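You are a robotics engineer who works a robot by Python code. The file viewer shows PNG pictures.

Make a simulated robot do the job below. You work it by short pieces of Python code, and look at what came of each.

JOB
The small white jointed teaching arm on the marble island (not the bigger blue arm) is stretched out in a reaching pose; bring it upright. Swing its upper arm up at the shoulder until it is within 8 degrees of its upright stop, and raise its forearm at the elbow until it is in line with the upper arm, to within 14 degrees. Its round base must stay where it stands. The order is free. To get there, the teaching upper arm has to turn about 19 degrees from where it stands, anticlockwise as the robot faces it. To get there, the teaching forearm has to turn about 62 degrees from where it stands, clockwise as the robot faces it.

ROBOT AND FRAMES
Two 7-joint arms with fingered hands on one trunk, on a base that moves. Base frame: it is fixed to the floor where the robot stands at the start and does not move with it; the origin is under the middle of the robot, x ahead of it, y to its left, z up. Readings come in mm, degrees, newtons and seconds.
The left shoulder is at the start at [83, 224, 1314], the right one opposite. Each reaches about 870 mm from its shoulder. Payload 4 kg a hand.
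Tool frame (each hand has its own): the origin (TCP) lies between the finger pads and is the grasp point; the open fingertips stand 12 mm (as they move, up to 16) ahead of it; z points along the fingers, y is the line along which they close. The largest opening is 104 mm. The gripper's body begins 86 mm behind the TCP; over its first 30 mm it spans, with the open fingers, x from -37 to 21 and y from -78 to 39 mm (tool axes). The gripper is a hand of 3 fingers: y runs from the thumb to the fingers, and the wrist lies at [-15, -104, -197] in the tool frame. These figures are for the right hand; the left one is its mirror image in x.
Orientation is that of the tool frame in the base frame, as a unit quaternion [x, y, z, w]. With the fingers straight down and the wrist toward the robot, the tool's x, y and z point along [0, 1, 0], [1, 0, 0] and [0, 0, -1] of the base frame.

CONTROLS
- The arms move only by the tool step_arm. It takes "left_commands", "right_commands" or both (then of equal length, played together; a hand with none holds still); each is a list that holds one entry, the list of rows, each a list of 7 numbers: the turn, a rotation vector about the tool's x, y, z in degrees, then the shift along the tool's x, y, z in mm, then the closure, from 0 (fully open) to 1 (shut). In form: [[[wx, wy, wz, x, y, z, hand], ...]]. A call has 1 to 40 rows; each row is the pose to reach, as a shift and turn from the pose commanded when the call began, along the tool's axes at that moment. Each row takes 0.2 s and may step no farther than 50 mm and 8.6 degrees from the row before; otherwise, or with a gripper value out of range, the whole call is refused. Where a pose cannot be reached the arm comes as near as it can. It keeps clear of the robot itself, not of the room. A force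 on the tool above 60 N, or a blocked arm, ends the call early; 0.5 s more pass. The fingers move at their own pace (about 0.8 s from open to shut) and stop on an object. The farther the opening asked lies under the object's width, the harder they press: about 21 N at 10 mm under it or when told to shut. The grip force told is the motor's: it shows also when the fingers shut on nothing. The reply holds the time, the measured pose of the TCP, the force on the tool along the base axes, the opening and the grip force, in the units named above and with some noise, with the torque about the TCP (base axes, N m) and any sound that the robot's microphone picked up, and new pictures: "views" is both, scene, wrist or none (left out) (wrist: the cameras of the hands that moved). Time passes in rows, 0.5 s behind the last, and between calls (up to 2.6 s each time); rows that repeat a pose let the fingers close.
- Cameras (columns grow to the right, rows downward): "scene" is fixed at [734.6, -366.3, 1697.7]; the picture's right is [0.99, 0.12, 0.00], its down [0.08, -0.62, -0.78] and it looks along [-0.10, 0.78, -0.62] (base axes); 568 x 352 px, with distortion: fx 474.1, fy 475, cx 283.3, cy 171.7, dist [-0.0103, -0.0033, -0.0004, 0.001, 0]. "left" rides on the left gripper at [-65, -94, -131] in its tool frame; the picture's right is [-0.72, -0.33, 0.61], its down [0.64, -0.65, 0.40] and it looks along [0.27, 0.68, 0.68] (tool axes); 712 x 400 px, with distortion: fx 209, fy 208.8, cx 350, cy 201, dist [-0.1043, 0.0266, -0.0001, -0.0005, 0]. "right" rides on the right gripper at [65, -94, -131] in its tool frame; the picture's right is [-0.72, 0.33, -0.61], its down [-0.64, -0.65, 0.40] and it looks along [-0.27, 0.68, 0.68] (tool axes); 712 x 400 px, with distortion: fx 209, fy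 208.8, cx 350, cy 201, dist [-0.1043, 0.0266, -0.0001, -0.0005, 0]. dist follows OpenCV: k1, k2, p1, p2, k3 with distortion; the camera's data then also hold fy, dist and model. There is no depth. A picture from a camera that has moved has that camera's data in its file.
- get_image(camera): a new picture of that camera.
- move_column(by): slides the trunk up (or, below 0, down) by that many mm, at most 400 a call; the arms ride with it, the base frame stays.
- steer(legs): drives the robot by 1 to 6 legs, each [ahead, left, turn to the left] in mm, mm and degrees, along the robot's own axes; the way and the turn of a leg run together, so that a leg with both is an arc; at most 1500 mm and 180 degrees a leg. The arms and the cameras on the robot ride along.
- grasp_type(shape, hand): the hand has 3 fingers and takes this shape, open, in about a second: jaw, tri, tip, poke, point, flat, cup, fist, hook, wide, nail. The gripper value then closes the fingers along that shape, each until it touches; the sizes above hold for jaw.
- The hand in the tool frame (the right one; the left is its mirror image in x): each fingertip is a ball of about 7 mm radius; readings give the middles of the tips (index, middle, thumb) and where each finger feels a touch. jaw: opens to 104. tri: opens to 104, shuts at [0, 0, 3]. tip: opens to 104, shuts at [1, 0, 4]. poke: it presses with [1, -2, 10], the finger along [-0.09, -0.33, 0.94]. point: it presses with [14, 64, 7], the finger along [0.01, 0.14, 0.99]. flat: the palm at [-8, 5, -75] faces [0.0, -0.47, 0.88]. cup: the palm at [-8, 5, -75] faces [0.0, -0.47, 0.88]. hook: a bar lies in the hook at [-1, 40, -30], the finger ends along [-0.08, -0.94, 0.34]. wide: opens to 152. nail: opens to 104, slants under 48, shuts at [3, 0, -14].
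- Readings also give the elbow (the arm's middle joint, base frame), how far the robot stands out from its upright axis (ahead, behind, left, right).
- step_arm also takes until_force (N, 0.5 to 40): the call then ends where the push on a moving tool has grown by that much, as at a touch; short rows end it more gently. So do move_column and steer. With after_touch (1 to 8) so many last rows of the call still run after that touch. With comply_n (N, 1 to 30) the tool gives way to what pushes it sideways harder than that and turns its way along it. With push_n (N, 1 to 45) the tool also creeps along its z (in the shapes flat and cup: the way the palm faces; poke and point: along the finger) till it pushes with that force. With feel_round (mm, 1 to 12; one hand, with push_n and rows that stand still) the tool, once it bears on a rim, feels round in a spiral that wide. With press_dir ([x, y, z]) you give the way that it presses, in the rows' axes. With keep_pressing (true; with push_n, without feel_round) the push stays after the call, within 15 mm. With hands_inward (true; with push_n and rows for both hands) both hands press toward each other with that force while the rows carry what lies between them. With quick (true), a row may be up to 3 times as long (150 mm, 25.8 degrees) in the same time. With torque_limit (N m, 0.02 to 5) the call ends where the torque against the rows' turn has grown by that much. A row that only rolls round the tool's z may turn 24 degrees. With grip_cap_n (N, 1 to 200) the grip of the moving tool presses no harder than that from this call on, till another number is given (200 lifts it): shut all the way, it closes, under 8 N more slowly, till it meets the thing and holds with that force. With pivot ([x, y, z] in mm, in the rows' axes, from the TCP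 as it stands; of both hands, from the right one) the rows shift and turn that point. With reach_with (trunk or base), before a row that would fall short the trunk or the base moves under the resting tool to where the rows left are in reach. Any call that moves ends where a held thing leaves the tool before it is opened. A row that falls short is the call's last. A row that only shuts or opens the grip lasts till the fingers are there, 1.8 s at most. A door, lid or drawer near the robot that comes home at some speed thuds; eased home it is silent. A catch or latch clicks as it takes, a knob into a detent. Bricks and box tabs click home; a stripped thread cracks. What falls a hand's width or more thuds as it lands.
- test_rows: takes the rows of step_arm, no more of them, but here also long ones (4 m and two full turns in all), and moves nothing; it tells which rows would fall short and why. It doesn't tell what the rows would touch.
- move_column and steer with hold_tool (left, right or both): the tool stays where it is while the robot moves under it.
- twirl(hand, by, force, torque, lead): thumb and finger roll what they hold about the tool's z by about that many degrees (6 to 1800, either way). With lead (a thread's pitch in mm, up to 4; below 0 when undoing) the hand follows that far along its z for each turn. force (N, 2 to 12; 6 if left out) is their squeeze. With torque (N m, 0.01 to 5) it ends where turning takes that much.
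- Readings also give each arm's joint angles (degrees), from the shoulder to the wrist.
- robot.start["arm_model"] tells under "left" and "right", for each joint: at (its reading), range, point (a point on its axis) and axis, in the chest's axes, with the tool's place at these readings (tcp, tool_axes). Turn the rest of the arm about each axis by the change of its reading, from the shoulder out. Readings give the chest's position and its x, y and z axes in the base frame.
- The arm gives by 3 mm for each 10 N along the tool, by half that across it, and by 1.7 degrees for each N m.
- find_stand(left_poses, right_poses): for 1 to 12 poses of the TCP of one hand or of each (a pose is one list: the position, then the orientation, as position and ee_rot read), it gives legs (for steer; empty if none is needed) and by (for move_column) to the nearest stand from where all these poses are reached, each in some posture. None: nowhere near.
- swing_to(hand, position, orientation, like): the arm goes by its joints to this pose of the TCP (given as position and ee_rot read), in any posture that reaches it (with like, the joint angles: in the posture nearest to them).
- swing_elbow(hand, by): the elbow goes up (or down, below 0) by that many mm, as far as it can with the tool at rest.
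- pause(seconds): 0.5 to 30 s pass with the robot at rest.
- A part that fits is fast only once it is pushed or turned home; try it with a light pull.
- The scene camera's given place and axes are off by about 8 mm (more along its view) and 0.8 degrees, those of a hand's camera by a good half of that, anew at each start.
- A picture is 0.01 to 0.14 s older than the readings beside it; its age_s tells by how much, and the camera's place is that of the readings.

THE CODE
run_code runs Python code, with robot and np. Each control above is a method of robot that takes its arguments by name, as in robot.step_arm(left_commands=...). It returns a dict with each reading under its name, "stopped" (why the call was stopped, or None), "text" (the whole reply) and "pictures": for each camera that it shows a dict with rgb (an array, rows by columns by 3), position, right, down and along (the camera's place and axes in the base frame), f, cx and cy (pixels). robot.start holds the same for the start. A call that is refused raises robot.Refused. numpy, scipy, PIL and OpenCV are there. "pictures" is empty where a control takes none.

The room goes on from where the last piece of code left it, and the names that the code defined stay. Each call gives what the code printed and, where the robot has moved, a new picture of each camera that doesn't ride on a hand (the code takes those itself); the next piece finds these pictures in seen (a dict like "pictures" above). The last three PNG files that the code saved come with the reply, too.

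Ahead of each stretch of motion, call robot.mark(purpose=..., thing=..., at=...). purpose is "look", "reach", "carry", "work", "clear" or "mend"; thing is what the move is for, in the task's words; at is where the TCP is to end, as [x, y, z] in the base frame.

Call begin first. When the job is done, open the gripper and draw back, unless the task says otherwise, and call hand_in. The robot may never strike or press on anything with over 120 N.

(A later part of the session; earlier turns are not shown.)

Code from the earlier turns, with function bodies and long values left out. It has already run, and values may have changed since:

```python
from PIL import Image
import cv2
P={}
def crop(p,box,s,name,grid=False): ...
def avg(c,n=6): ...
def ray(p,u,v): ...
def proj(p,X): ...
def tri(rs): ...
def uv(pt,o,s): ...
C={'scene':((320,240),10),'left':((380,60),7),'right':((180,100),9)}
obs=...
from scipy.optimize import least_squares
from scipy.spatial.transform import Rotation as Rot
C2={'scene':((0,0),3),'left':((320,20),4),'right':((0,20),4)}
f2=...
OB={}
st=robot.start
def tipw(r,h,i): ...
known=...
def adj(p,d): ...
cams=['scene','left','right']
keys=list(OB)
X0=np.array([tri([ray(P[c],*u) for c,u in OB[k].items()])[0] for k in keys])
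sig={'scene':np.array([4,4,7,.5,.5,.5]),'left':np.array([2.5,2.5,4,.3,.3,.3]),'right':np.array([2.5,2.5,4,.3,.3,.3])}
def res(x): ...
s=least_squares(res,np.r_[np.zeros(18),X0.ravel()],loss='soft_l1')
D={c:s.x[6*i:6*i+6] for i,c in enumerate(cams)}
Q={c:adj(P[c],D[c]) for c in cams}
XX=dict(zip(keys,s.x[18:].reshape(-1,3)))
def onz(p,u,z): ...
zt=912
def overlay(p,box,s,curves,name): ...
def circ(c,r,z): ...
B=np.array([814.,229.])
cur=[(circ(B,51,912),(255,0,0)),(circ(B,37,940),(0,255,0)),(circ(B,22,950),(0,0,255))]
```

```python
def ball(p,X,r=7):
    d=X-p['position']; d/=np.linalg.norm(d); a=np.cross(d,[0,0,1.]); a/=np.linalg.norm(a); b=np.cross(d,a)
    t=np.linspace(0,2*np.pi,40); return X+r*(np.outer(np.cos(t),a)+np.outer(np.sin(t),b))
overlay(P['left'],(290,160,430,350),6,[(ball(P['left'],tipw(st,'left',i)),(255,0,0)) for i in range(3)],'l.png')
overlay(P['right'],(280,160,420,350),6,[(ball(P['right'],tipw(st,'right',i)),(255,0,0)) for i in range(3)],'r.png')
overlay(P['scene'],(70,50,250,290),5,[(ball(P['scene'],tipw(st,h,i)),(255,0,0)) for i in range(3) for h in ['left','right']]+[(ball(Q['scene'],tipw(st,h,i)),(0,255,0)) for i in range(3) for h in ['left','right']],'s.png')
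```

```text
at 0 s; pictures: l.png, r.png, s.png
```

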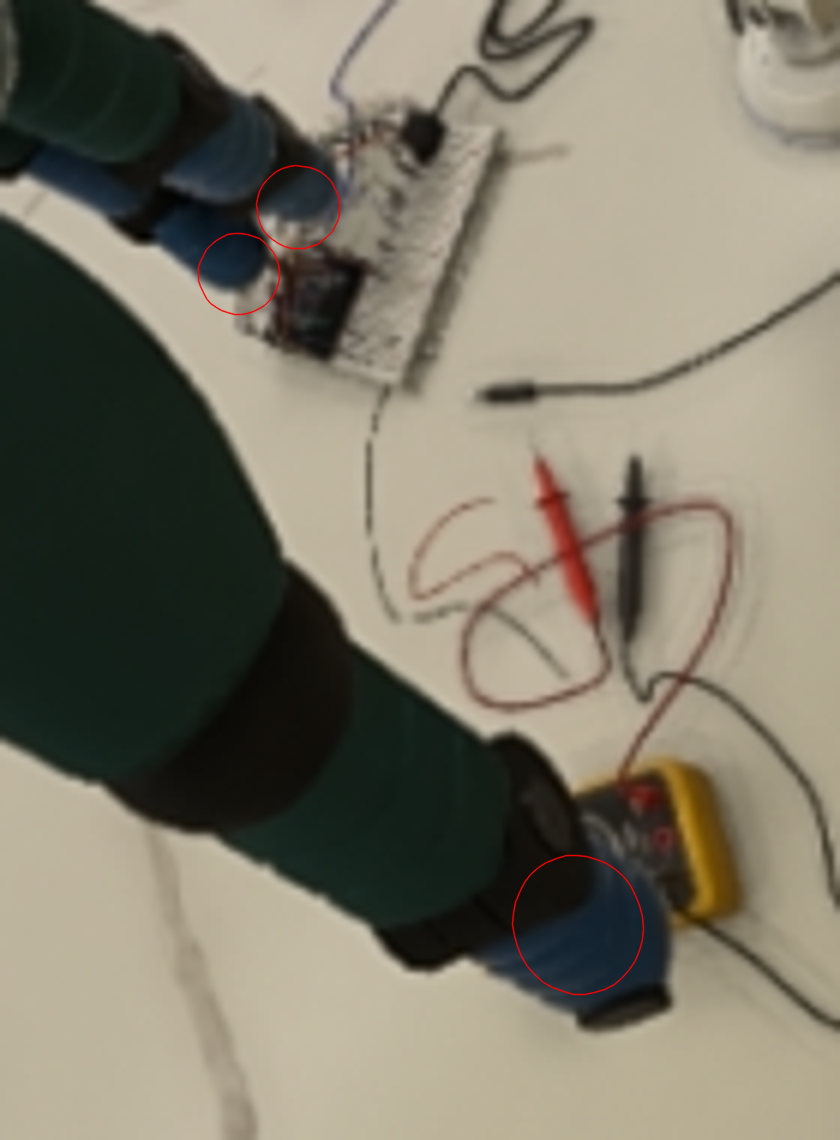

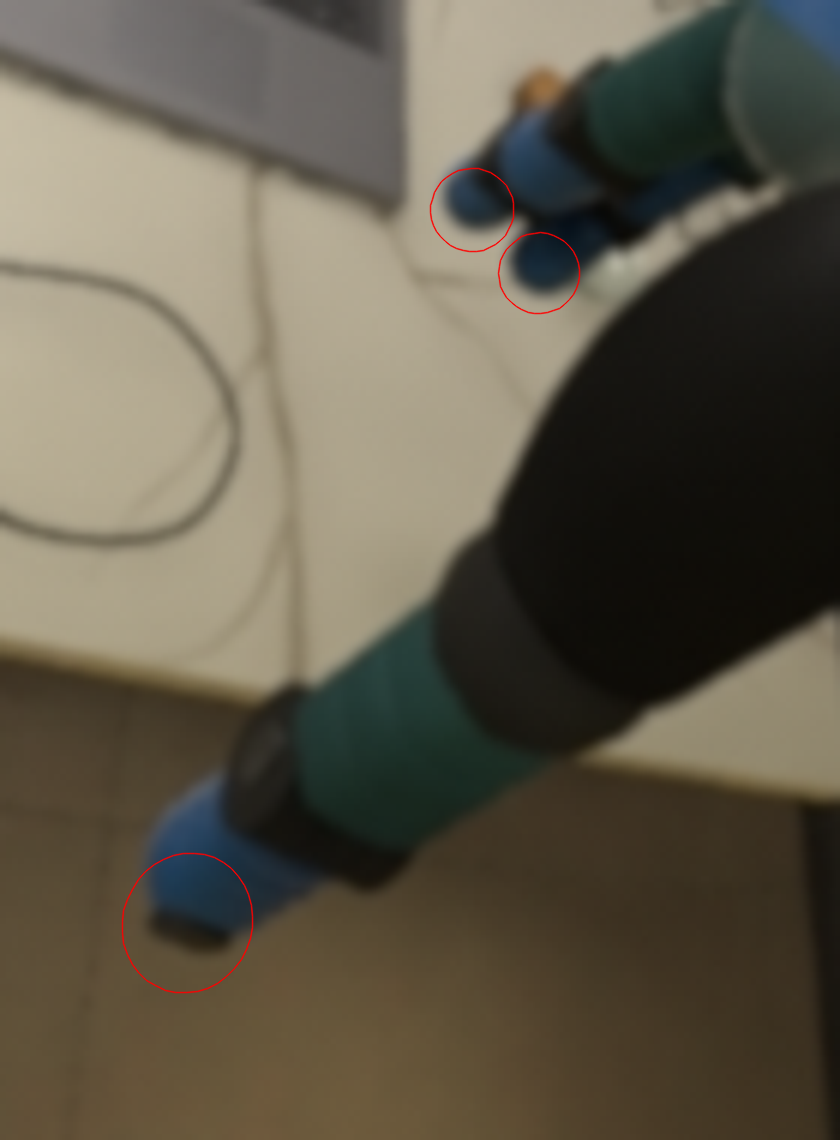

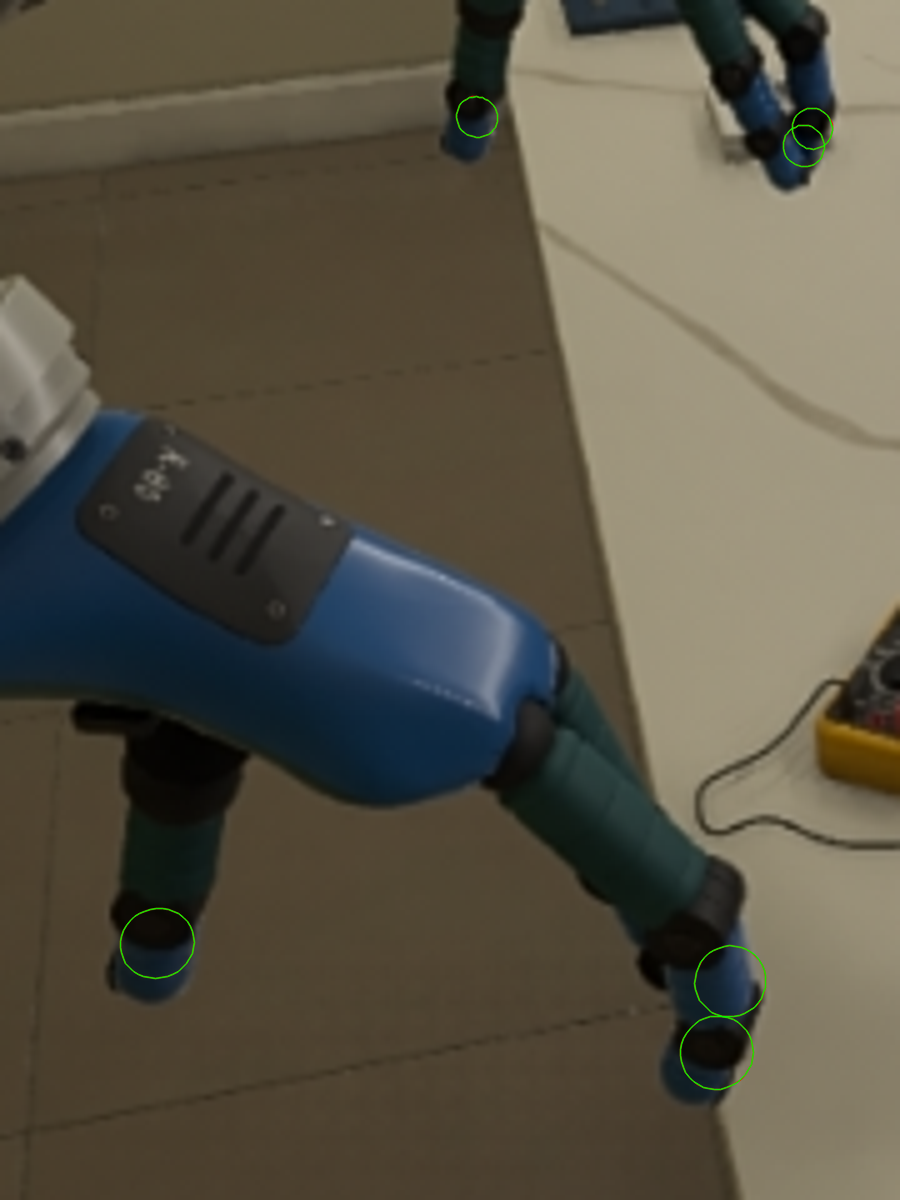

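```python
known=[('scene',uv((152,968),(70,50),5),tipw(st,'right',2)),('scene',uv((695,1072),(70,50),5),tipw(st,'right',1)),
('scene',uv((467,142),(70,50),5),tipw(st,'left',2)),('scene',uv((788,169),(70,50),5),tipw(st,'left',0))]
for i,pt in enumerate([(303,188),(232,260),(605,955)]): known.append(('left',uv(pt,(290,160),6),tipw(st,'left',i)))
for i,pt in enumerate([(478,196),(543,262),(205,880)]): known.append(('right',uv(pt,(280,160),6),tipw(st,'right',i)))
sig={'scene':np.array([5,5,9,.5,.5,.5]),'left':np.array([3,3,5,.35,.35,.35]),'right':np.array([3,3,5,.35,.35,.35])}
def res(x):
    Q={c:adj(P[c],x[6*i:6*i+6]) for i,c in enumerate(cams)}
    X=x[18:].reshape(-1,3); r=[]
    for i,c in enumerate(cams): r+=list(x[6*i:6*i+6]/sig[c])
    for k,Xk in zip(keys,X):
        for c,u in OB[k].items(): r+=list((proj(Q[c],Xk)[0]-u)/0.5)
    for c,u,Xk in known: r+=list((proj(Q[c],Xk)[0]-u)/1.2)
    return np.array(r)
s=least_squares(res,np.r_[np.zeros(18),X0.ravel()])
D={c:s.x[6*i:6*i+6] for i,c in enumerate(cams)}
Q={c:adj(P[c],D[c]) for c in cams}
for c in cams: print(c,D[c].round(2))
XX=dict(zip(keys,s.x[18:].reshape(-1,3)))
for k in keys: print(k,XX[k].round(1),{c:(proj(Q[c],XX[k])[0]-u).round(1).tolist() for c,u in OB[k].items()})
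for c,u,Xk in known: print(c,(proj(Q[c],Xk)[0]-u).round(1))
```

```text
scene [  3.07  -6.44 -15.6    0.09   0.34  -0.32]
left [-0.86  2.57 11.08  0.02  0.23  0.32]
right [ 0.57  1.43 -6.98  0.04 -0.52  0.14]
red [735.  473.8 914.8] {'scene': [-0.0, 0.3], 'left': [0.1, -0.1], 'right': [-0.1, -0.2]}
blk [702.6 431.6 914. ] {'scene': [-0.1, -0.1], 'left': [0.1, 0.3], 'right': [0.2, -0.1]}
usb [782.1 472.4 910.1] {'scene': [-0.1, 0.2], 'left': [-0.1, 0.0], 'right': [0.1, -0.2]}
V [950.7 315.8 909.3] {'scene': [0.0, -0.3], 'left': [0.1, 0.4], 'right': [0.4, 0.2]}
blue [1078.5  216.5  913.6] {'scene': [-0.2, 0.1], 'left': [-0.3, 0.2], 'right': [0.4, -0.1]}
chg [663.9 212.5 921.7] {'scene': [-1.1, 0.9], 'left': [-1.2, -0.6], 'right': [-0.3, -0.4]}
bb [930.5 396.3 914.6] {'scene': [0.3, -0.5], 'left': [-0.2, -0.2], 'right': [-0.2, 1.0]}
lapFL [915.  117.8 914. ] {'left': [-0.0, -0.0], 'right': [-0.0, 0.1]}
lapFR [1051.6 -179.3  922.4] {'left': [0.4, 0.2], 'right': [0.2, -0.4]}
lapTL [1244.6  275.5 1133.9] {'left': [-0.3, -0.2], 'right': [-0.2, 0.3]}
kink [713.1 581.2 912.3] {'scene': [0.7, -0.5], 'left': [0.8, -0.0], 'right': [-0.1, 0.1]}
veinend [1151.1  515.1  906.9] {'scene': [0.0, -0.0], 'right': [-0.0, 0.0]}
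sh [804.7 225.7 963.8] {'scene': [0.0, 0.2], 'left': [-0.1, -0.3], 'right': [-0.3, -0.0]}
el [ 828.1  185.3 1078.6] {'scene': [0.2, -0.3], 'left': [0.2, 0.1], 'right': [0.0, 0.2]}
wr [ 869.3  103.7 1087.4] {'scene': [0.0, -0.1], 'right': [-0.0, 0.1]}
band [ 849.4  157.9 1084.2] {'scene': [-0.0, 0.2], 'left': [0.4, 0.1], 'right': [-0.0, -0.7]}
ely [ 854.2  200.3 1079.8] {'scene': [0.1, -0.2], 'left': [0.3, 0.1]}
wry [ 889.9  123.9 1078.6] {'scene': [0.2, -0.2], 'left': [0.5, 0.1]}
tip [ 895.    79.8 1078.5] {'scene': [-0.0, 0.0], 'left': [-0.1, -0.0]}
scene [ 0.2 -1. ]
scene [0.2 0.1]
scene [0.  0.4]
scene [0.  1.2]
left [-1.4  0.3]
left [0.1 0.1]
left [-0.2  0.1]
right [0.1 1.3]
right [0.1 0.5]
right [ 0.3 -0.3]
at 0 s; pictures: none, as the robot has not moved
```

```python
top_s=[(168,560),(200,650),(280,715),(380,738),(470,720),(540,650),(215,450)]
bot_s=[(92,640),(130,745),(250,845),(385,877),(520,840),(600,750),(618,680)]
top_l=[(430,572),(520,545),(585,470),(598,410)]
bot_l=[(370,615),(460,642),(560,610),(640,530),(668,450)]
def rb(x):
    cx,cy,r1,z1,r0,z0=x; r=[]
    for pts,c,o,rr,zz in [(top_s,'scene',(320,240),r1,z1),(bot_s,'scene',(320,240),r0,z0),(top_l,'left',(380,120),r1,z1),(bot_l,'left',(380,120),r0,z0)]:
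        for pt in pts: r.append(np.linalg.norm(onz(Q[c],uv(pt,o,10),zz)[:2]-[cx,cy])-rr)
    r.append((z0-908)/2)
    return r
sb=least_squares(rb,[815,231,37,932,51,908]); print(sb.x.round(1),np.round(sb.fun,1))
AM=st['arm_model']
def fk(h,q):
    m=AM[h]; R=np.eye(3); t=np.zeros(3); pts=[];axs=[]
    for i in range(7):
        a=np.array(m['axis'][i]);a/=np.linalg.norm(a); p=np.array(m['point'][i])
        pts.append(R@p+t); axs.append(R@a)
        Ri=Rot.from_rotvec(a*np.radians(q[i]-m['at'][i])).as_matrix()
        t=R@(p-Ri@p)+t; R=R@Ri
    return R@np.array(m['tcp'])+t, R@np.array(m['tool_axes']).T, np.array(pts),np.array(axs)
def ik(h,p,Rm,q0,w=0.02):
    rg=np.array(AM[h]['range']); mid=rg.mean(1); half=(rg[:,1]-rg[:,0])/2
    def f(q):
        pp,RR,_,_=fk(h,q)
        return np.r_[pp-p,np.degrees(Rot.from_matrix(RR@Rm.T).as_rotvec())*3,w*(q-q0),1.0*((q-mid)/half)**3]
    s=least_squares(f,np.clip(q0,rg[:,0]+.1,rg[:,1]-.1),bounds=(rg[:,0],rg[:,1]))
    return s.x,np.linalg.norm(s.fun[:6])
hd=np.radians(27.5); n=np.array([np.cos(hd),np.sin(hd),0]); u=np.array([np.sin(hd),-np.cos(hd),0]); Z=np.array([0,0,1.])
S=XX['sh']+12*n; E=XX['el']+12*n; W=XX['wr']+11*n
print(S,E,W)
def frame(y,z):
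    z=z/np.linalg.norm(z); y=y-z*(y@z); y/=np.linalg.norm(y); return np.stack([np.cross(y,z),y,z],1)
def rotn(a): return Rot.from_rotvec(-n*np.radians(a)).as_matrix()
def rpose(a1,a2,pitch=15,r=58):
    d=(W-E)/np.linalg.norm(W-E); up=np.cross(d,n)
    G=E+r*d; R0=frame(up,n*np.cos(np.radians(pitch))-up*np.sin(np.radians(pitch)))
    G=E+rotn(a2)@(G-E); G=S+rotn(a1)@(G-S)
    return G,rotn(a1+a2)@R0
def lpose(az=45,tilt=35):
    yh=n*np.cos(np.radians(az))+u*np.sin(np.radians(az)); t=np.radians(tilt)
    R=frame(yh*np.cos(t)+Z*np.sin(t),yh*np.sin(t)-Z*np.cos(t))
    pt=np.r_[sb.x[:2],sb.x[3]]-32*n
    return pt-R@np.array([-1,-2,10.]),R
RP=[rpose(0,0),rpose(21,0),rpose(21,31),rpose(21,62)]
LP=[lpose()]
def pq(p,R): return list(map(float,np.r_[p,Rot.from_matrix(R).as_quat()]))
print(robot.find_stand(left_poses=[pq(*x) for x in LP],right_poses=[pq(*x) for x in RP])['text'])
def slerp_path(p0,R0,p1,R1,N):
    rv=Rot.from_matrix(R1@R0.T).as_rotvec()
    return [(p0+(p1-p0)*k/N,Rot.from_rotvec(rv*k/N).as_matrix()@R0) for k in range(1,N+1)]
def evalstand(x,y,th,dz,RP,LP):
    Rb=Rot.from_euler('z',th,degrees=True).as_matrix(); c=np.array([x,y,1308.8+dz])
    for h,PS in [('right',RP),('left',LP)]:
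        q=np.array(AM[h]['at']); p0,R0,_,_=fk(h,q)
        loc=[(Rb.T@(p-c),Rb.T@R) for p,R in PS]
        for p,R in slerp_path(p0,R0,*loc[0],6): q,e=ik(h,p,R,q)
        for p,R in loc:
            q,e=ik(h,p,R,q); pts=fk(h,q)[2]
            print('  ',h,q.round(0),round(e,1),'elbow',(Rb@pts[3]+c).round(0),'wrist',(Rb@pts[5]+c).round(0))
for stand in [(150,20,15,-100),(200,0,22,-100),(200,50,22,0),(220,0,22,-150)]:
    print(stand); evalstand(*stand,RP,LP)
```

```text
[818.1 231.2  39.4 928.7  53.2 906.4] [ 0.3  0.8  0.9  0.2 -0.7 -2.2  1.1  0.5  1.3  2.1  2.4  1.1 -0.4 -0.3
  2.   0.4 -1.7 -0.9  0.3 -0.3 -2.2 -3.3 -1.4 -0.8]
[815.33838035 231.19768841 963.81276163] [ 838.71467989  190.80525369 1078.58358603] [ 879.06129781  108.79929803 1087.43244037]
legs: [[150.0, 75.0, 0.0]]
by: -100.0
(150, 20, 15, -100)
   right [ 116.   14. -147.   95. -164.   92.  -18.] 57.0 elbow [ 557.  -24. 1342.] wrist [ 641.   96. 1056.]
   right [ 124.   10. -147.   98. -164.   87.  -37.] 55.6 elbow [5.250e+02 1.000e+00 1.375e+03] wrist [ 620.  122. 1093.]
   right [ 132.    9. -147.  100. -164.   74.  -67.] 63.0 elbow [ 494.   10. 1410.] wrist [ 610.  137. 1138.]
   right [ 138.    7. -147.   99. -164.   58.  -97.] 56.0 elbow [ 469.   19. 1429.] wrist [ 603.  155. 1170.]
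   left [ 36.  36. -42.  97.  20. -31.  33.] 0.0 elbow [ 323.  451. 1011.] wrist [ 601.  293. 1040.]
(200, 0, 22, -100)
   right [ 117.   19. -147.  108. -164.  104.  -18.] 48.7 elbow [ 619.  -19. 1354.] wrist [ 644.   85. 1051.]
   right [ 126.   14. -147.  110. -164.   97.  -37.] 45.6 elbow [ 583.    6. 1390.] wrist [ 625.  109. 1088.]
   right [ 134.   13. -147.  113. -164.   84.  -67.] 51.9 elbow [ 547.   11. 1428.] wrist [ 615.  122. 1134.]
   right [ 141.   11. -147.  112. -164.   67.  -96.] 44.2 elbow [ 516.   17. 1450.] wrist [ 609.  138. 1167.]
   left [ 35.  35. -45. 102.  22. -31.  30.] 0.0 elbow [ 320.  444. 1007.] wrist [ 601.  293. 1040.]
(200, 50, 22, 0)
   right [ 102.   17. -147.  101. -164.  111.  -15.] 68.4 elbow [ 648.   24. 1368.] wrist [ 635.  113. 1059.]
   right [ 111.   13. -147.  107. -164.  107.  -37.] 65.3 elbow [ 621.   54. 1410.] wrist [ 613.  136. 1099.]
   right [ 120.   11. -147.  111. -164.   95.  -68.] 69.9 elbow [ 594.   67. 1455.] wrist [ 603.  146. 1144.]
   right [ 126.    9. -147.  113. -164.   81.  -98.] 59.9 elbow [ 567.   79. 1483.] wrist [ 597.  160. 1174.]
   left [ 29.  24. -49.  90.   5. -22.  35.] 0.0 elbow [ 315.  437. 1060.] wrist [ 601.  293. 1040.]
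(220, 0, 22, -150)
   right [ 125.   21. -147.  116. -164.  104.  -18.] 42.0 elbow [ 620.  -28. 1350.] wrist [ 647.   77. 1047.]
   right [ 134.   17. -147.  117. -164.   96.  -37.] 38.4 elbow [ 577.   -5. 1383.] wrist [ 630.  100. 1084.]
   right [ 143.   16. -147.  118. -164.   81.  -66.] 45.4 elbow [ 536.   -4. 1417.] wrist [ 620.  113. 1130.]
   right [ 149.   14. -147.  117. -164.   63.  -95.] 38.7 elbow [ 502.   -0. 1436.] wrist [ 613.  131. 1164.]
   left [ 37.  39. -43. 110.  25. -38.  32.] 0.0 elbow [336. 463. 975.] wrist [ 601.  293. 1040.]
at 0 s; pictures: scene
```

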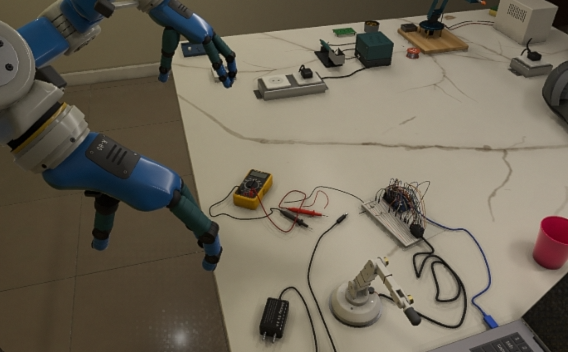

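```python
rng=np.random.default_rng(0)
def sols(h,p,R,N=25):
    rg=np.array(AM[h]['range']); out=[]
    for i in range(N):
        q0=rg[:,0]+(rg[:,1]-rg[:,0])*rng.uniform(.1,.9,7)
        q,e=ik(h,p,R,q0,w=0.0)
        if e<1 and not any(np.abs(q-o).max()<8 for o in out): out.append(q)
    return out
def loc(stand,p,R):
    Rb=Rot.from_euler('z',stand[2],degrees=True).as_matrix(); c=np.array([stand[0],stand[1],1308.8+stand[3]])
    return Rb.T@(p-c),Rb.T@R
stand=(180,50,15,-100)
for pr in [RP[0],RP[-1]]:
    print('--')
    for q in sols('right',*loc(stand,*pr)): print(q.round(0),fk('right',q)[2][3].round(0))
print('start pose');
for q in sols('right',*fk('right',AM['right']['at'])[:2]): print(q.round(0),fk('right',q)[2][3].round(0))
```

```text
--
[ 29.  35. -38. 104. 115.  34. -85.] [ 249. -381. -220.]
[ 22.  24. -25. 104. -64. -21.  82.] [ 221. -332. -264.]
[  16.   -8.    0.  103. -124.   13.  115.] [ 180. -174. -297.]
--
[  30.    4.  -16.  111. -162.   46.   92.] [ 258. -220. -262.]
[ 46.  35. -42. 112.   2. -39. -36.] [ 322. -357. -161.]
start pose
[ 120.   59.  -86.  101.  -90.   78. -110.] [ 308. -360.  212.]
[117.  58. -83. 101.  89. -80.  70.] [ 314. -362.  204.]
at 0 s; pictures: none, as the robot has not moved
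```

```python
stand=(186,33,20,0)
Rb=Rot.from_euler('z',stand[2],degrees=True).as_matrix(); c0=np.array([stand[0],stand[1],1308.8+stand[3]])
PIT=20
G,RG=rpose(0,0,PIT); pre=G-110*RG[:,2]
q=np.array([22,35,-35,104,-50,-30,70.])
qs=[]
for p,R in [(pre,RG)]+[rpose(a,b,PIT) for a,b in [(0,0),(21,0),(21,20),(21,40),(21,62)]]:
    q,e=ik('right',*loc(stand,p,R),q); pts=fk('right',q)[2]; qs.append(q)
    print(p.round(0),q.round(0),round(e,1),'elbow',(Rb@pts[3]+c0).round(0),'wrist',(Rb@pts[5]+c0).round(0))
q0=np.array(AM['right']['at'])
for t in np.linspace(0,1,11):
    p,R,pts,_=fk('right',q0+(qs[0]-q0)*t); pw=Rb@p+c0
    print(round(t,1),pw.round(0),'u,n',round((pw-S)@u),round((pw-S)@n),'z',(Rb@R[:,2]).round(2),'wrist',(Rb@pts[5]+c0).round(0))
def rows_to(r,h,poses,hand):
    p0=np.array(r[h+'_position'],float); R0=Rot.from_quat(r[h+'_ee_rot']).as_matrix(); rows=[]
    hs=np.broadcast_to(hand,len(poses))
    for (p,R),g in zip(poses,hs): rows.append([*map(float,np.degrees(Rot.from_matrix(R0.T@R).as_rotvec())),*map(float,R0.T@(p-p0)),float(g)])
    return rows
def here(stand,p,R):
    a,b=loc(stand,p,R); return a+np.array(st['chest position']),b
p0=np.array(st['right_position']);R0=Rot.from_quat(st['right_ee_rot']).as_matrix()
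path=slerp_path(p0,R0,*here(stand,pre,RG),12)
print(robot.test_rows(right_commands=[rows_to(st,'right',path,0)])['text'])
for az in (45,60):
    pl,Rl=lpose(az); 
    p0=np.array(st['left_position']);R0=Rot.from_quat(st['left_ee_rot']).as_matrix()
    path=slerp_path(p0,R0,*here(stand,pl,Rl),14)
    print(robot.test_rows(left_commands=[rows_to(st,'left',path,0)])['text'])
    q=np.array(AM['left']['at'])
    for p,R in path: q,e=ik('left',p-np.array(st['chest position']),R,q)
    pts=fk('left',q)[2]; print(q.round(0),e,'elbow',(Rb@pts[3]+c0).round(0),'wrist',(Rb@pts[5]+c0).round(0))
```

```text
[ 771.   94. 1122.] [  3.  34. -29. 122. -67. -32.  83.] 0.0 elbow [ 423. -296. 1036.] wrist [ 583.  -23. 1093.]
[ 864.  139. 1084.] [ 17.  28. -31.  98. -80. -29. 101.] 0.0 elbow [ 487. -238. 1041.] wrist [ 676.   21. 1055.]
[ 841.  183. 1114.] [ 25.  32. -41. 103. -63. -34.  70.] 0.0 elbow [ 528. -236. 1068.] wrist [ 658.   57. 1093.]
[ 836.  194. 1130.] [ 33.  39. -49. 107. -51. -38.  48.] 0.0 elbow [ 566. -246. 1108.] wrist [ 654.   63. 1120.]
[ 828.  209. 1141.] [ 43.  43. -58. 109. -40. -43.  28.] 0.0 elbow [ 600. -241. 1150.] wrist [ 647.   77. 1142.]
[ 818.  228. 1146.] [ 53.  44. -68. 110. -28. -49.   6.] 0.0 elbow [ 628. -221. 1191.] wrist [ 636.   99. 1160.]
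0.0 [ 737.  167. 1354.] u,n 20 -99 z [ 0.  0. -1.] wrist [ 643.  117. 1550.]
0.1 [ 712.  223. 1304.] u,n -41 -96 z [-0.25  0.34 -0.91] wrist [ 663.  117. 1495.]
0.2 [ 682.  267. 1277.] u,n -93 -102 z [-0.45  0.63 -0.63] wrist [ 676.  112. 1439.]
0.3 [ 661.  295. 1270.] u,n -128 -108 z [-0.5   0.83 -0.24] wrist [ 683.  104. 1385.]
0.4 [ 655.  306. 1272.] u,n -141 -108 z [-0.36  0.92  0.16] wrist [ 684.   93. 1333.]
0.5 [ 666.  301. 1274.] u,n -131 -100 z [-0.05  0.9   0.44] wrist [ 678.   78. 1283.]
0.6 [ 689.  282. 1267.] u,n -103 -88 z [0.33 0.79 0.51] wrist [ 668.   61. 1237.]
0.7 [ 718.  250. 1247.] u,n -61 -78 z [0.66 0.65 0.39] wrist [ 653.   42. 1194.]
0.8 [ 744.  207. 1214.] u,n -11 -74 z [0.85 0.51 0.14] wrist [ 633.   22. 1156.]
0.9 [ 763.  155. 1171.] u,n 43 -82 z [ 0.89  0.43 -0.13] wrist [ 610.   -0. 1122.]
1.0 [ 771.   94. 1122.] u,n 101 -103 z [ 0.85  0.4  -0.34] wrist [ 583.  -23. 1093.]
right hand would fall short: row 7, 8, 9, 10, 11, 12 (row 7: joint 5 at its end (1 is at the shoulder); short by 10.0 mm and 3.0 degrees; another posture of the arm reaches the last pose; with reach_with the robot looks for a place from which the rows are in reach)
right fingertips at the last pose, as now bent (base frame): [[594.0, -128.0, 1176.0], [598.0, -145.0, 1179.0], [556.0, -150.0, 1068.0]]
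every row is in reach
left fingertips at the last pose, as now bent (base frame): [[666.0, -65.0, 971.0], [677.0, -52.0, 970.0], [593.0, -2.0, 904.0]]
[ 31.  27. -49.  88.   6. -20.  37.] 0.002809978931458668 elbow [ 314.  434. 1071.] wrist [ 601.  293. 1040.]
every row is in reach
left fingertips at the last pose, as now bent (base frame): [[656.0, -72.0, 970.0], [671.0, -63.0, 970.0], [602.0, 8.0, 904.0]]
[ 47.  37. -69.  81.  50.  -1.  10.] 0.015207012711658788 elbow [ 359.  480. 1146.] wrist [ 627.  339. 1040.]
at 0 s; pictures: scene
```

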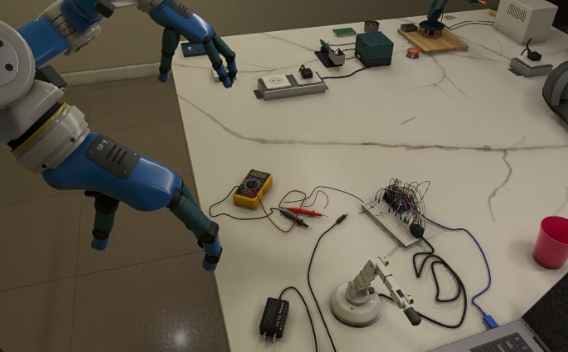

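```python
robot.mark(purpose="reach",thing="small white teaching arm",at=[737,167,1350])
r=robot.steer(legs=[[190,0,20]])
print(r['text'])
P1={c:avg(c) for c in cams}
Q1={c:adj(P1[c],D[c]) for c in cams}
pts=[([XX[k]],(255,0,0)) for k in ['sh','el','wr','band','tip','ely','wry']]+[(circ(sb.x[:2],sb.x[2],sb.x[3]),(0,255,0))]
def autobox(p,X,m=25):
    q=proj(p,np.array(X)); lo=np.floor(q.min(0)-m).astype(int); hi=np.ceil(q.max(0)+m).astype(int); return (int(lo[0]),int(lo[1]),int(hi[0]),int(hi[1]))
for c in ['left','right']:
    bx=autobox(Q1[c],[XX['tip'],XX['el'],np.r_[sb.x[:2],908]],35); print(c,bx)
    overlay(Q1[c],bx,7,pts,c[0]+'.png')
```

```text
clock: 2.2
left_position: [527.7, 542.2, 1318.4]
left_ee_rot: [0.575, 0.818, -0.003, -0.001]
left_wrist_force: [-0.1, 1.7, -0.6]
left_ft_torque: [-0.04, 0.03, 0.02]
left_gripper_width: 103.9
left_grip_force: 0.0
left_shape: jaw
left_fingertips: [[-5.3, 58.8, 2.9], [10.9, 58.3, 4.5], [-0.1, -59.4, 1.9]]
left_joint angles: [37.1, 86.8, 2.1, 114.4, 84.4, -93.6, 34.4]
left_elbow: [165.2, 591.2, 1338.8]
right_position: [741.6, 173.5, 1350.8]
right_ee_rot: [0.575, 0.818, -0.002, 0.0]
right_wrist_force: [0.8, 0.3, -0.7]
right_ft_torque: [-0.02, -0.02, 0.0]
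right_gripper_width: 103.7
right_grip_force: 0.2
right_shape: jaw
right_fingertips: [[5.3, 57.9, 2.9], [-11.9, 59.2, 4.4], [-0.1, -59.4, 1.9]]
right_joint angles: [95.7, 50.6, -52.7, 100.8, -106.5, 99.6, -113.5]
right_elbow: [653.5, -175.4, 1421.6]
trunk travel left (down, up): [-725.0, 215.0]
robot x, y, heading: [185.5, 34.5, 19.8]
stands out: [647.0, 333.0, 605.0, 423.0]
chest position: [189.2, 35.9, 1309.0]
chest axes: [[0.9403, 0.3404, -0.003], [-0.3404, 0.9403, -0.0017], [0.0023, 0.0027, 1.0]]
left (515, -77, 719, 167)
right (215, 212, 372, 304)
at 2 s; pictures: scene, l.png, r.png
```

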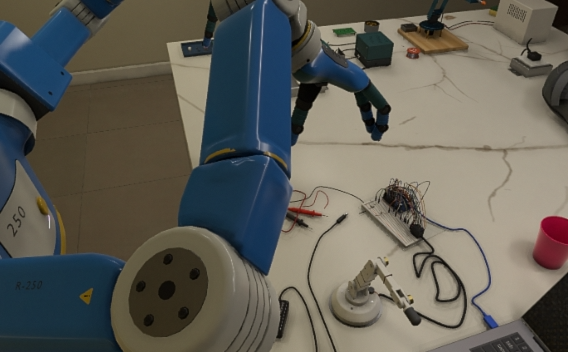

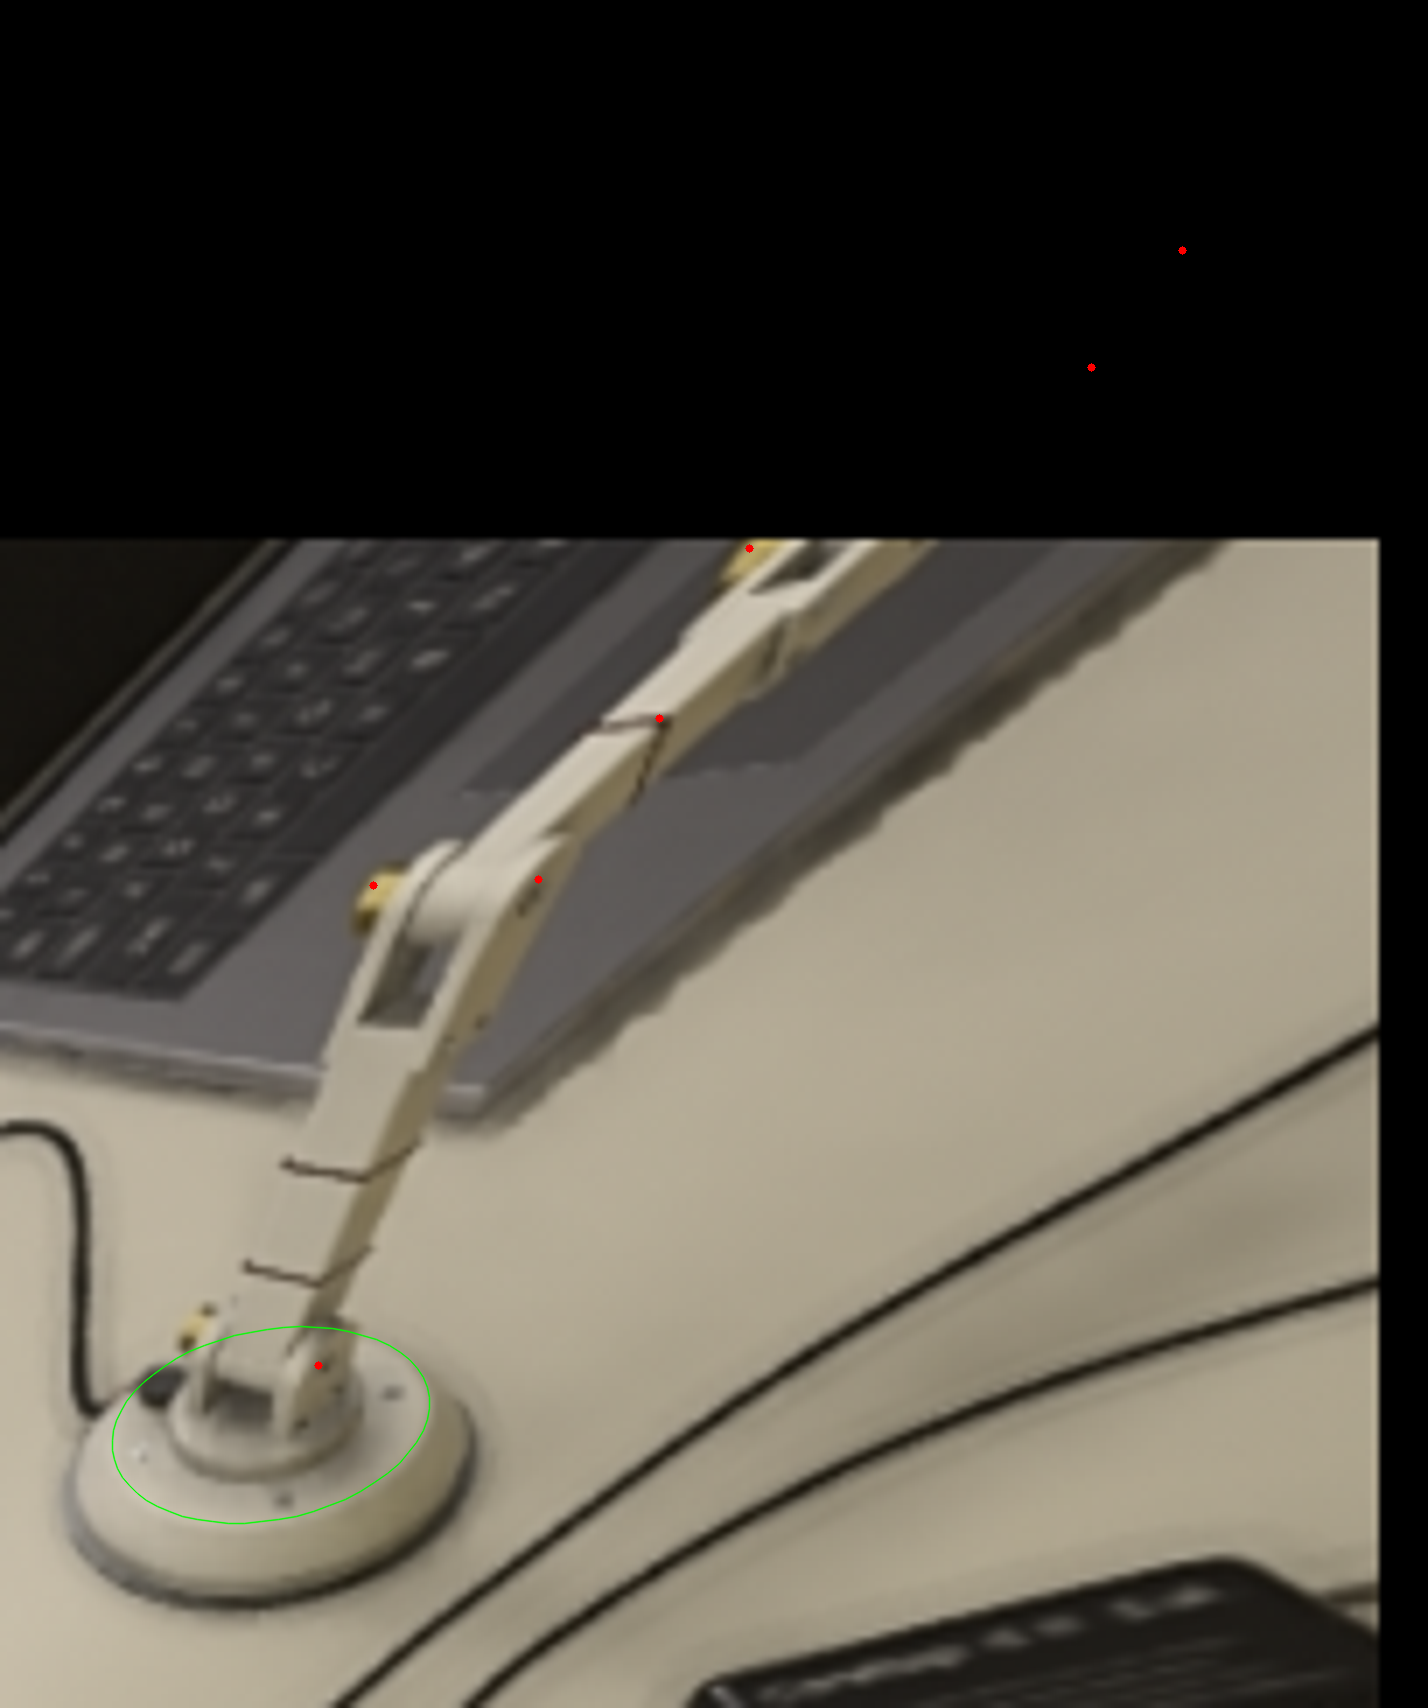

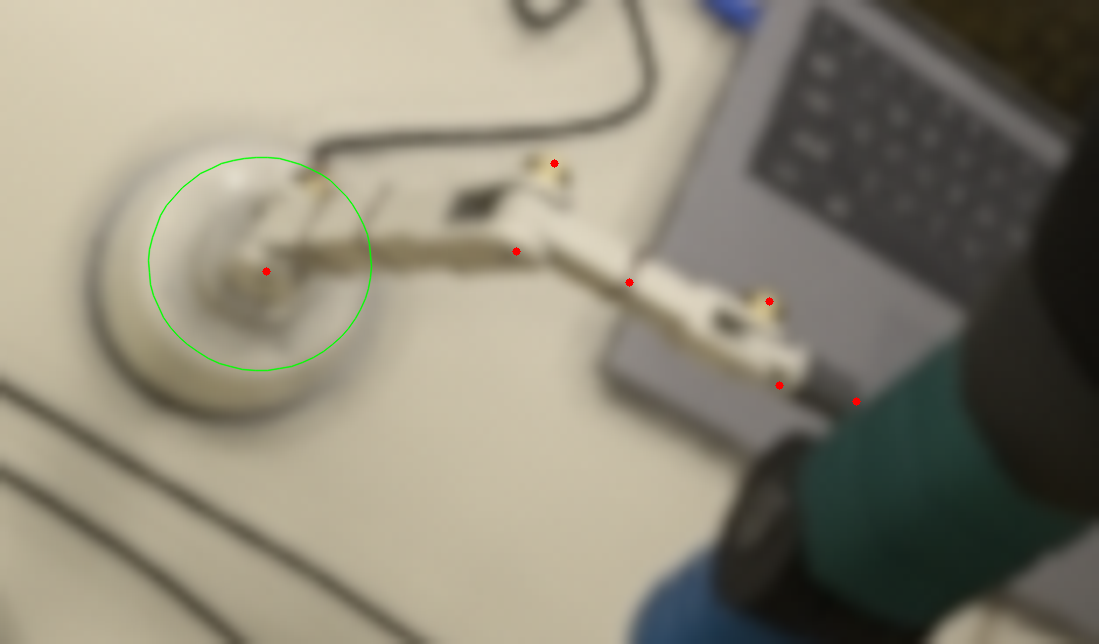

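```python
views={'scene':(P['scene'],'scene',0),'left':(P['left'],'left',0),'right':(P['right'],'right',0),'left1':(P1['left'],'left',1),'right1':(P1['right'],'right',1)}
for k,pt in {'el':(527,900),'band':(668,722),'sh':(324,1366),'ely':(375,897),'lapFL':(478,1105)}.items(): OB[k]['left1']=uv(pt,(515,-77),7)
for k,pt in {'ely':(546,171),'wry':(764,306),'band':(628,283),'lapFL':(606,372),'sh':(262,278)}.items(): OB[k]['right1']=uv(pt,(215,212),7)
OB['screw1']={'scene':uv((318,683),(320,240),10),'left1':uv((392,1392),(515,-77),7),'left':uv((572,395),(380,120),10)}
OB['ub1']={'left1':uv((366,1178),(515,-77),7),'left':uv((397,224),(380,120),10),'scene':uv((408,318),(320,240),10)}
OB['step']={'left1':uv((790,612),(515,-77),7),'scene':uv((720,467),(320,240),10)}
def shiftcam(p,g):
    q=dict(p); R=Rot.from_rotvec(np.radians(g[3:])).as_matrix(); c=np.array([186,34,1300.])
    q['position']=R@(p['position']-c)+c+g[:3]
    for k in ['right','down','along']: q[k]=R@p[k]
    return q
def BA():
    global D,XX,QV,Gs
    keys=list(OB); ng=max(v[2] for v in views.values())
    X0=np.array([XX[k] if k in XX else tri([ray(adj(views[c][0],D[views[c][1]]),*u) for c,u in OB[k].items()])[0] for k in keys])
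    def mk(x):
        Dd={c:x[6*i:6*i+6] for i,c in enumerate(cams)}; G=[np.zeros(6)]+[x[18+6*i:24+6*i] for i in range(ng)]
        return Dd,G,{v:shiftcam(adj(p,Dd[c]),G[g]) for v,(p,c,g) in views.items()}
    def res(x):
        Dd,G,Qv=mk(x); X=x[18+6*ng:].reshape(-1,3); r=[]
        for c in cams: r+=list(Dd[c]/sig[c])
        for g in G[1:]: r+=list(g/np.array([1.5,1.5,1,.08,.08,.12]))
        for k,Xk in zip(keys,X):
            for c,u in OB[k].items(): r+=list((proj(Qv[c],Xk)[0]-u)/0.6)
        for c,u,Xk in known: r+=list((proj(Qv[c],Xk)[0]-u)/1.2)
        return np.array(r)
    s=least_squares(res,np.r_[np.concatenate([D[c] for c in cams]),np.zeros(6*ng),X0.ravel()])
    D,Gs,QV=mk(s.x); XX=dict(zip(keys,s.x[18+6*ng:].reshape(-1,3)))
    for c in cams: print(c,D[c].round(2))
    print([g.round(2) for g in Gs])
    for k in keys[7:]: print(k,XX[k].round(1),{c:(proj(QV[c],XX[k])[0]-u).round(1).tolist() for c,u in OB[k].items()})
BA()
def rect(p,O,a,b,ra,rb_,s=5):
    A,Bq=np.meshgrid(np.arange(ra[0],ra[1],1/s),np.arange(rb_[1],rb_[0],-1/s))
    X=O+A[...,None]*a+Bq[...,None]*b; q=proj(p,X.reshape(-1,3)).reshape(A.shape+(2,)).astype(np.float32)
    im=cv2.remap(p['rgb'],q[...,0],q[...,1],cv2.INTER_CUBIC)
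    for t in range(int(np.ceil(ra[0]/20)*20),ra[1],20):
        for w in range(int(np.ceil(rb_[0]/20)*20),rb_[1],20):
            cv2.drawMarker(im,(int((t-ra[0])*s),int((rb_[1]-w)*s)),(255,0,0) if (t or w) else (0,255,0),cv2.MARKER_CROSS,7,1)
    return im
d=XX['wr']-XX['sh']; print('heading',np.degrees(np.arctan2(d[1],d[0]))+90, np.degrees(np.arctan2(*(XX['wry']-XX['ely'])[1::-1]))+90)
ims=[rect(QV[v],XX['el']+4*n,u,Z,(-70,150),(-40,40),5) for v in ['scene','right','left1']]
Image.fromarray(np.vstack(ims)).save('side.png')
ims=[rect(QV[v],XX['el']+Z*10,u,n,(-30,150),(-20,50),5) for v in ['scene','right1','left1']]
Image.fromarray(np.vstack(ims)).save('top.png')
ims=[rect(QV[v],np.r_[sb.x[:2],sb.x[3]],u,n,(-65,65),(-65,65),4) for v in ['scene','right1','left1','left']]
Image.fromarray(np.vstack([np.hstack(ims[:2]),np.hstack(ims[2:])])).save('base.png')
```

```text
scene [  2.99  -6.43 -13.57   0.05   0.31  -0.28]
left [-1.4   2.25 10.56 -0.04  0.37  0.25]
right [ 0.54  1.72 -6.45  0.07 -0.52  0.04]
[array([0., 0., 0., 0., 0., 0.]), array([ 0.58, -0.24,  0.33,  0.  , -0.03, -0.02])]
lapFL [914.1 117.2 913.3] {'left': [0.0, 0.2], 'right': [-0.1, 0.3], 'left1': [0.2, -0.1], 'right1': [0.1, -0.6]}
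lapFR [1048.7 -178.2  925. ] {'left': [0.3, 0.2], 'right': [0.2, -0.4]}
lapTL [1242.3  275.3 1133.9] {'left': [-0.3, -0.2], 'right': [-0.2, 0.3]}
kink [712.2 580.2 911.8] {'scene': [0.7, -0.4], 'left': [0.9, -0.0], 'right': [-0.2, 0.1]}
veinend [1149.2  514.3  906.6] {'scene': [0.0, -0.1], 'right': [-0.0, 0.1]}
sh [803.2 224.  965.8] {'scene': [-0.1, 0.0], 'left': [0.1, -0.7], 'right': [-0.1, -0.1], 'left1': [-0.0, 0.4], 'right1': [0.1, -0.2]}
el [ 827.6  185.6 1077.6] {'scene': [0.5, -0.2], 'left': [0.1, 0.7], 'right': [-0.3, 0.2], 'left1': [0.2, -0.3]}
wr [ 868.   103.3 1087.9] {'scene': [0.1, -0.1], 'right': [-0.0, 0.2]}
band [ 848.   156.7 1085.7] {'scene': [-0.0, -0.0], 'left': [0.6, -0.3], 'right': [0.3, -0.8], 'left1': [-0.3, 0.0], 'right1': [-0.2, 0.7]}
ely [ 852.7  199.7 1079.7] {'scene': [-0.1, -0.1], 'left': [0.5, 0.3], 'left1': [0.0, -0.1], 'right1': [0.3, -0.4]}
wry [ 888.5  123.4 1079. ] {'scene': [0.2, -0.3], 'left': [0.6, 0.2], 'right1': [0.1, -0.0]}
tip [ 893.6   79.4 1079.1] {'scene': [0.0, -0.0], 'left': [0.1, 0.0]}
screw1 [807.2 200.1 931.8] {'scene': [-0.0, 0.1], 'left1': [0.2, 0.2], 'left': [-0.5, -0.1]}
ub1 [ 814.7  214.3 1024.6] {'left1': [0.1, -0.0], 'left': [-0.3, 0.1], 'scene': [-0.0, 0.1]}
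step [ 858.   136.6 1086.5] {'left1': [-0.1, -0.2], 'scene': [-0.2, 0.1]}
heading 28.23223088444057 25.19439865321354
at 2 s; pictures: side.png, top.png, base.png
```

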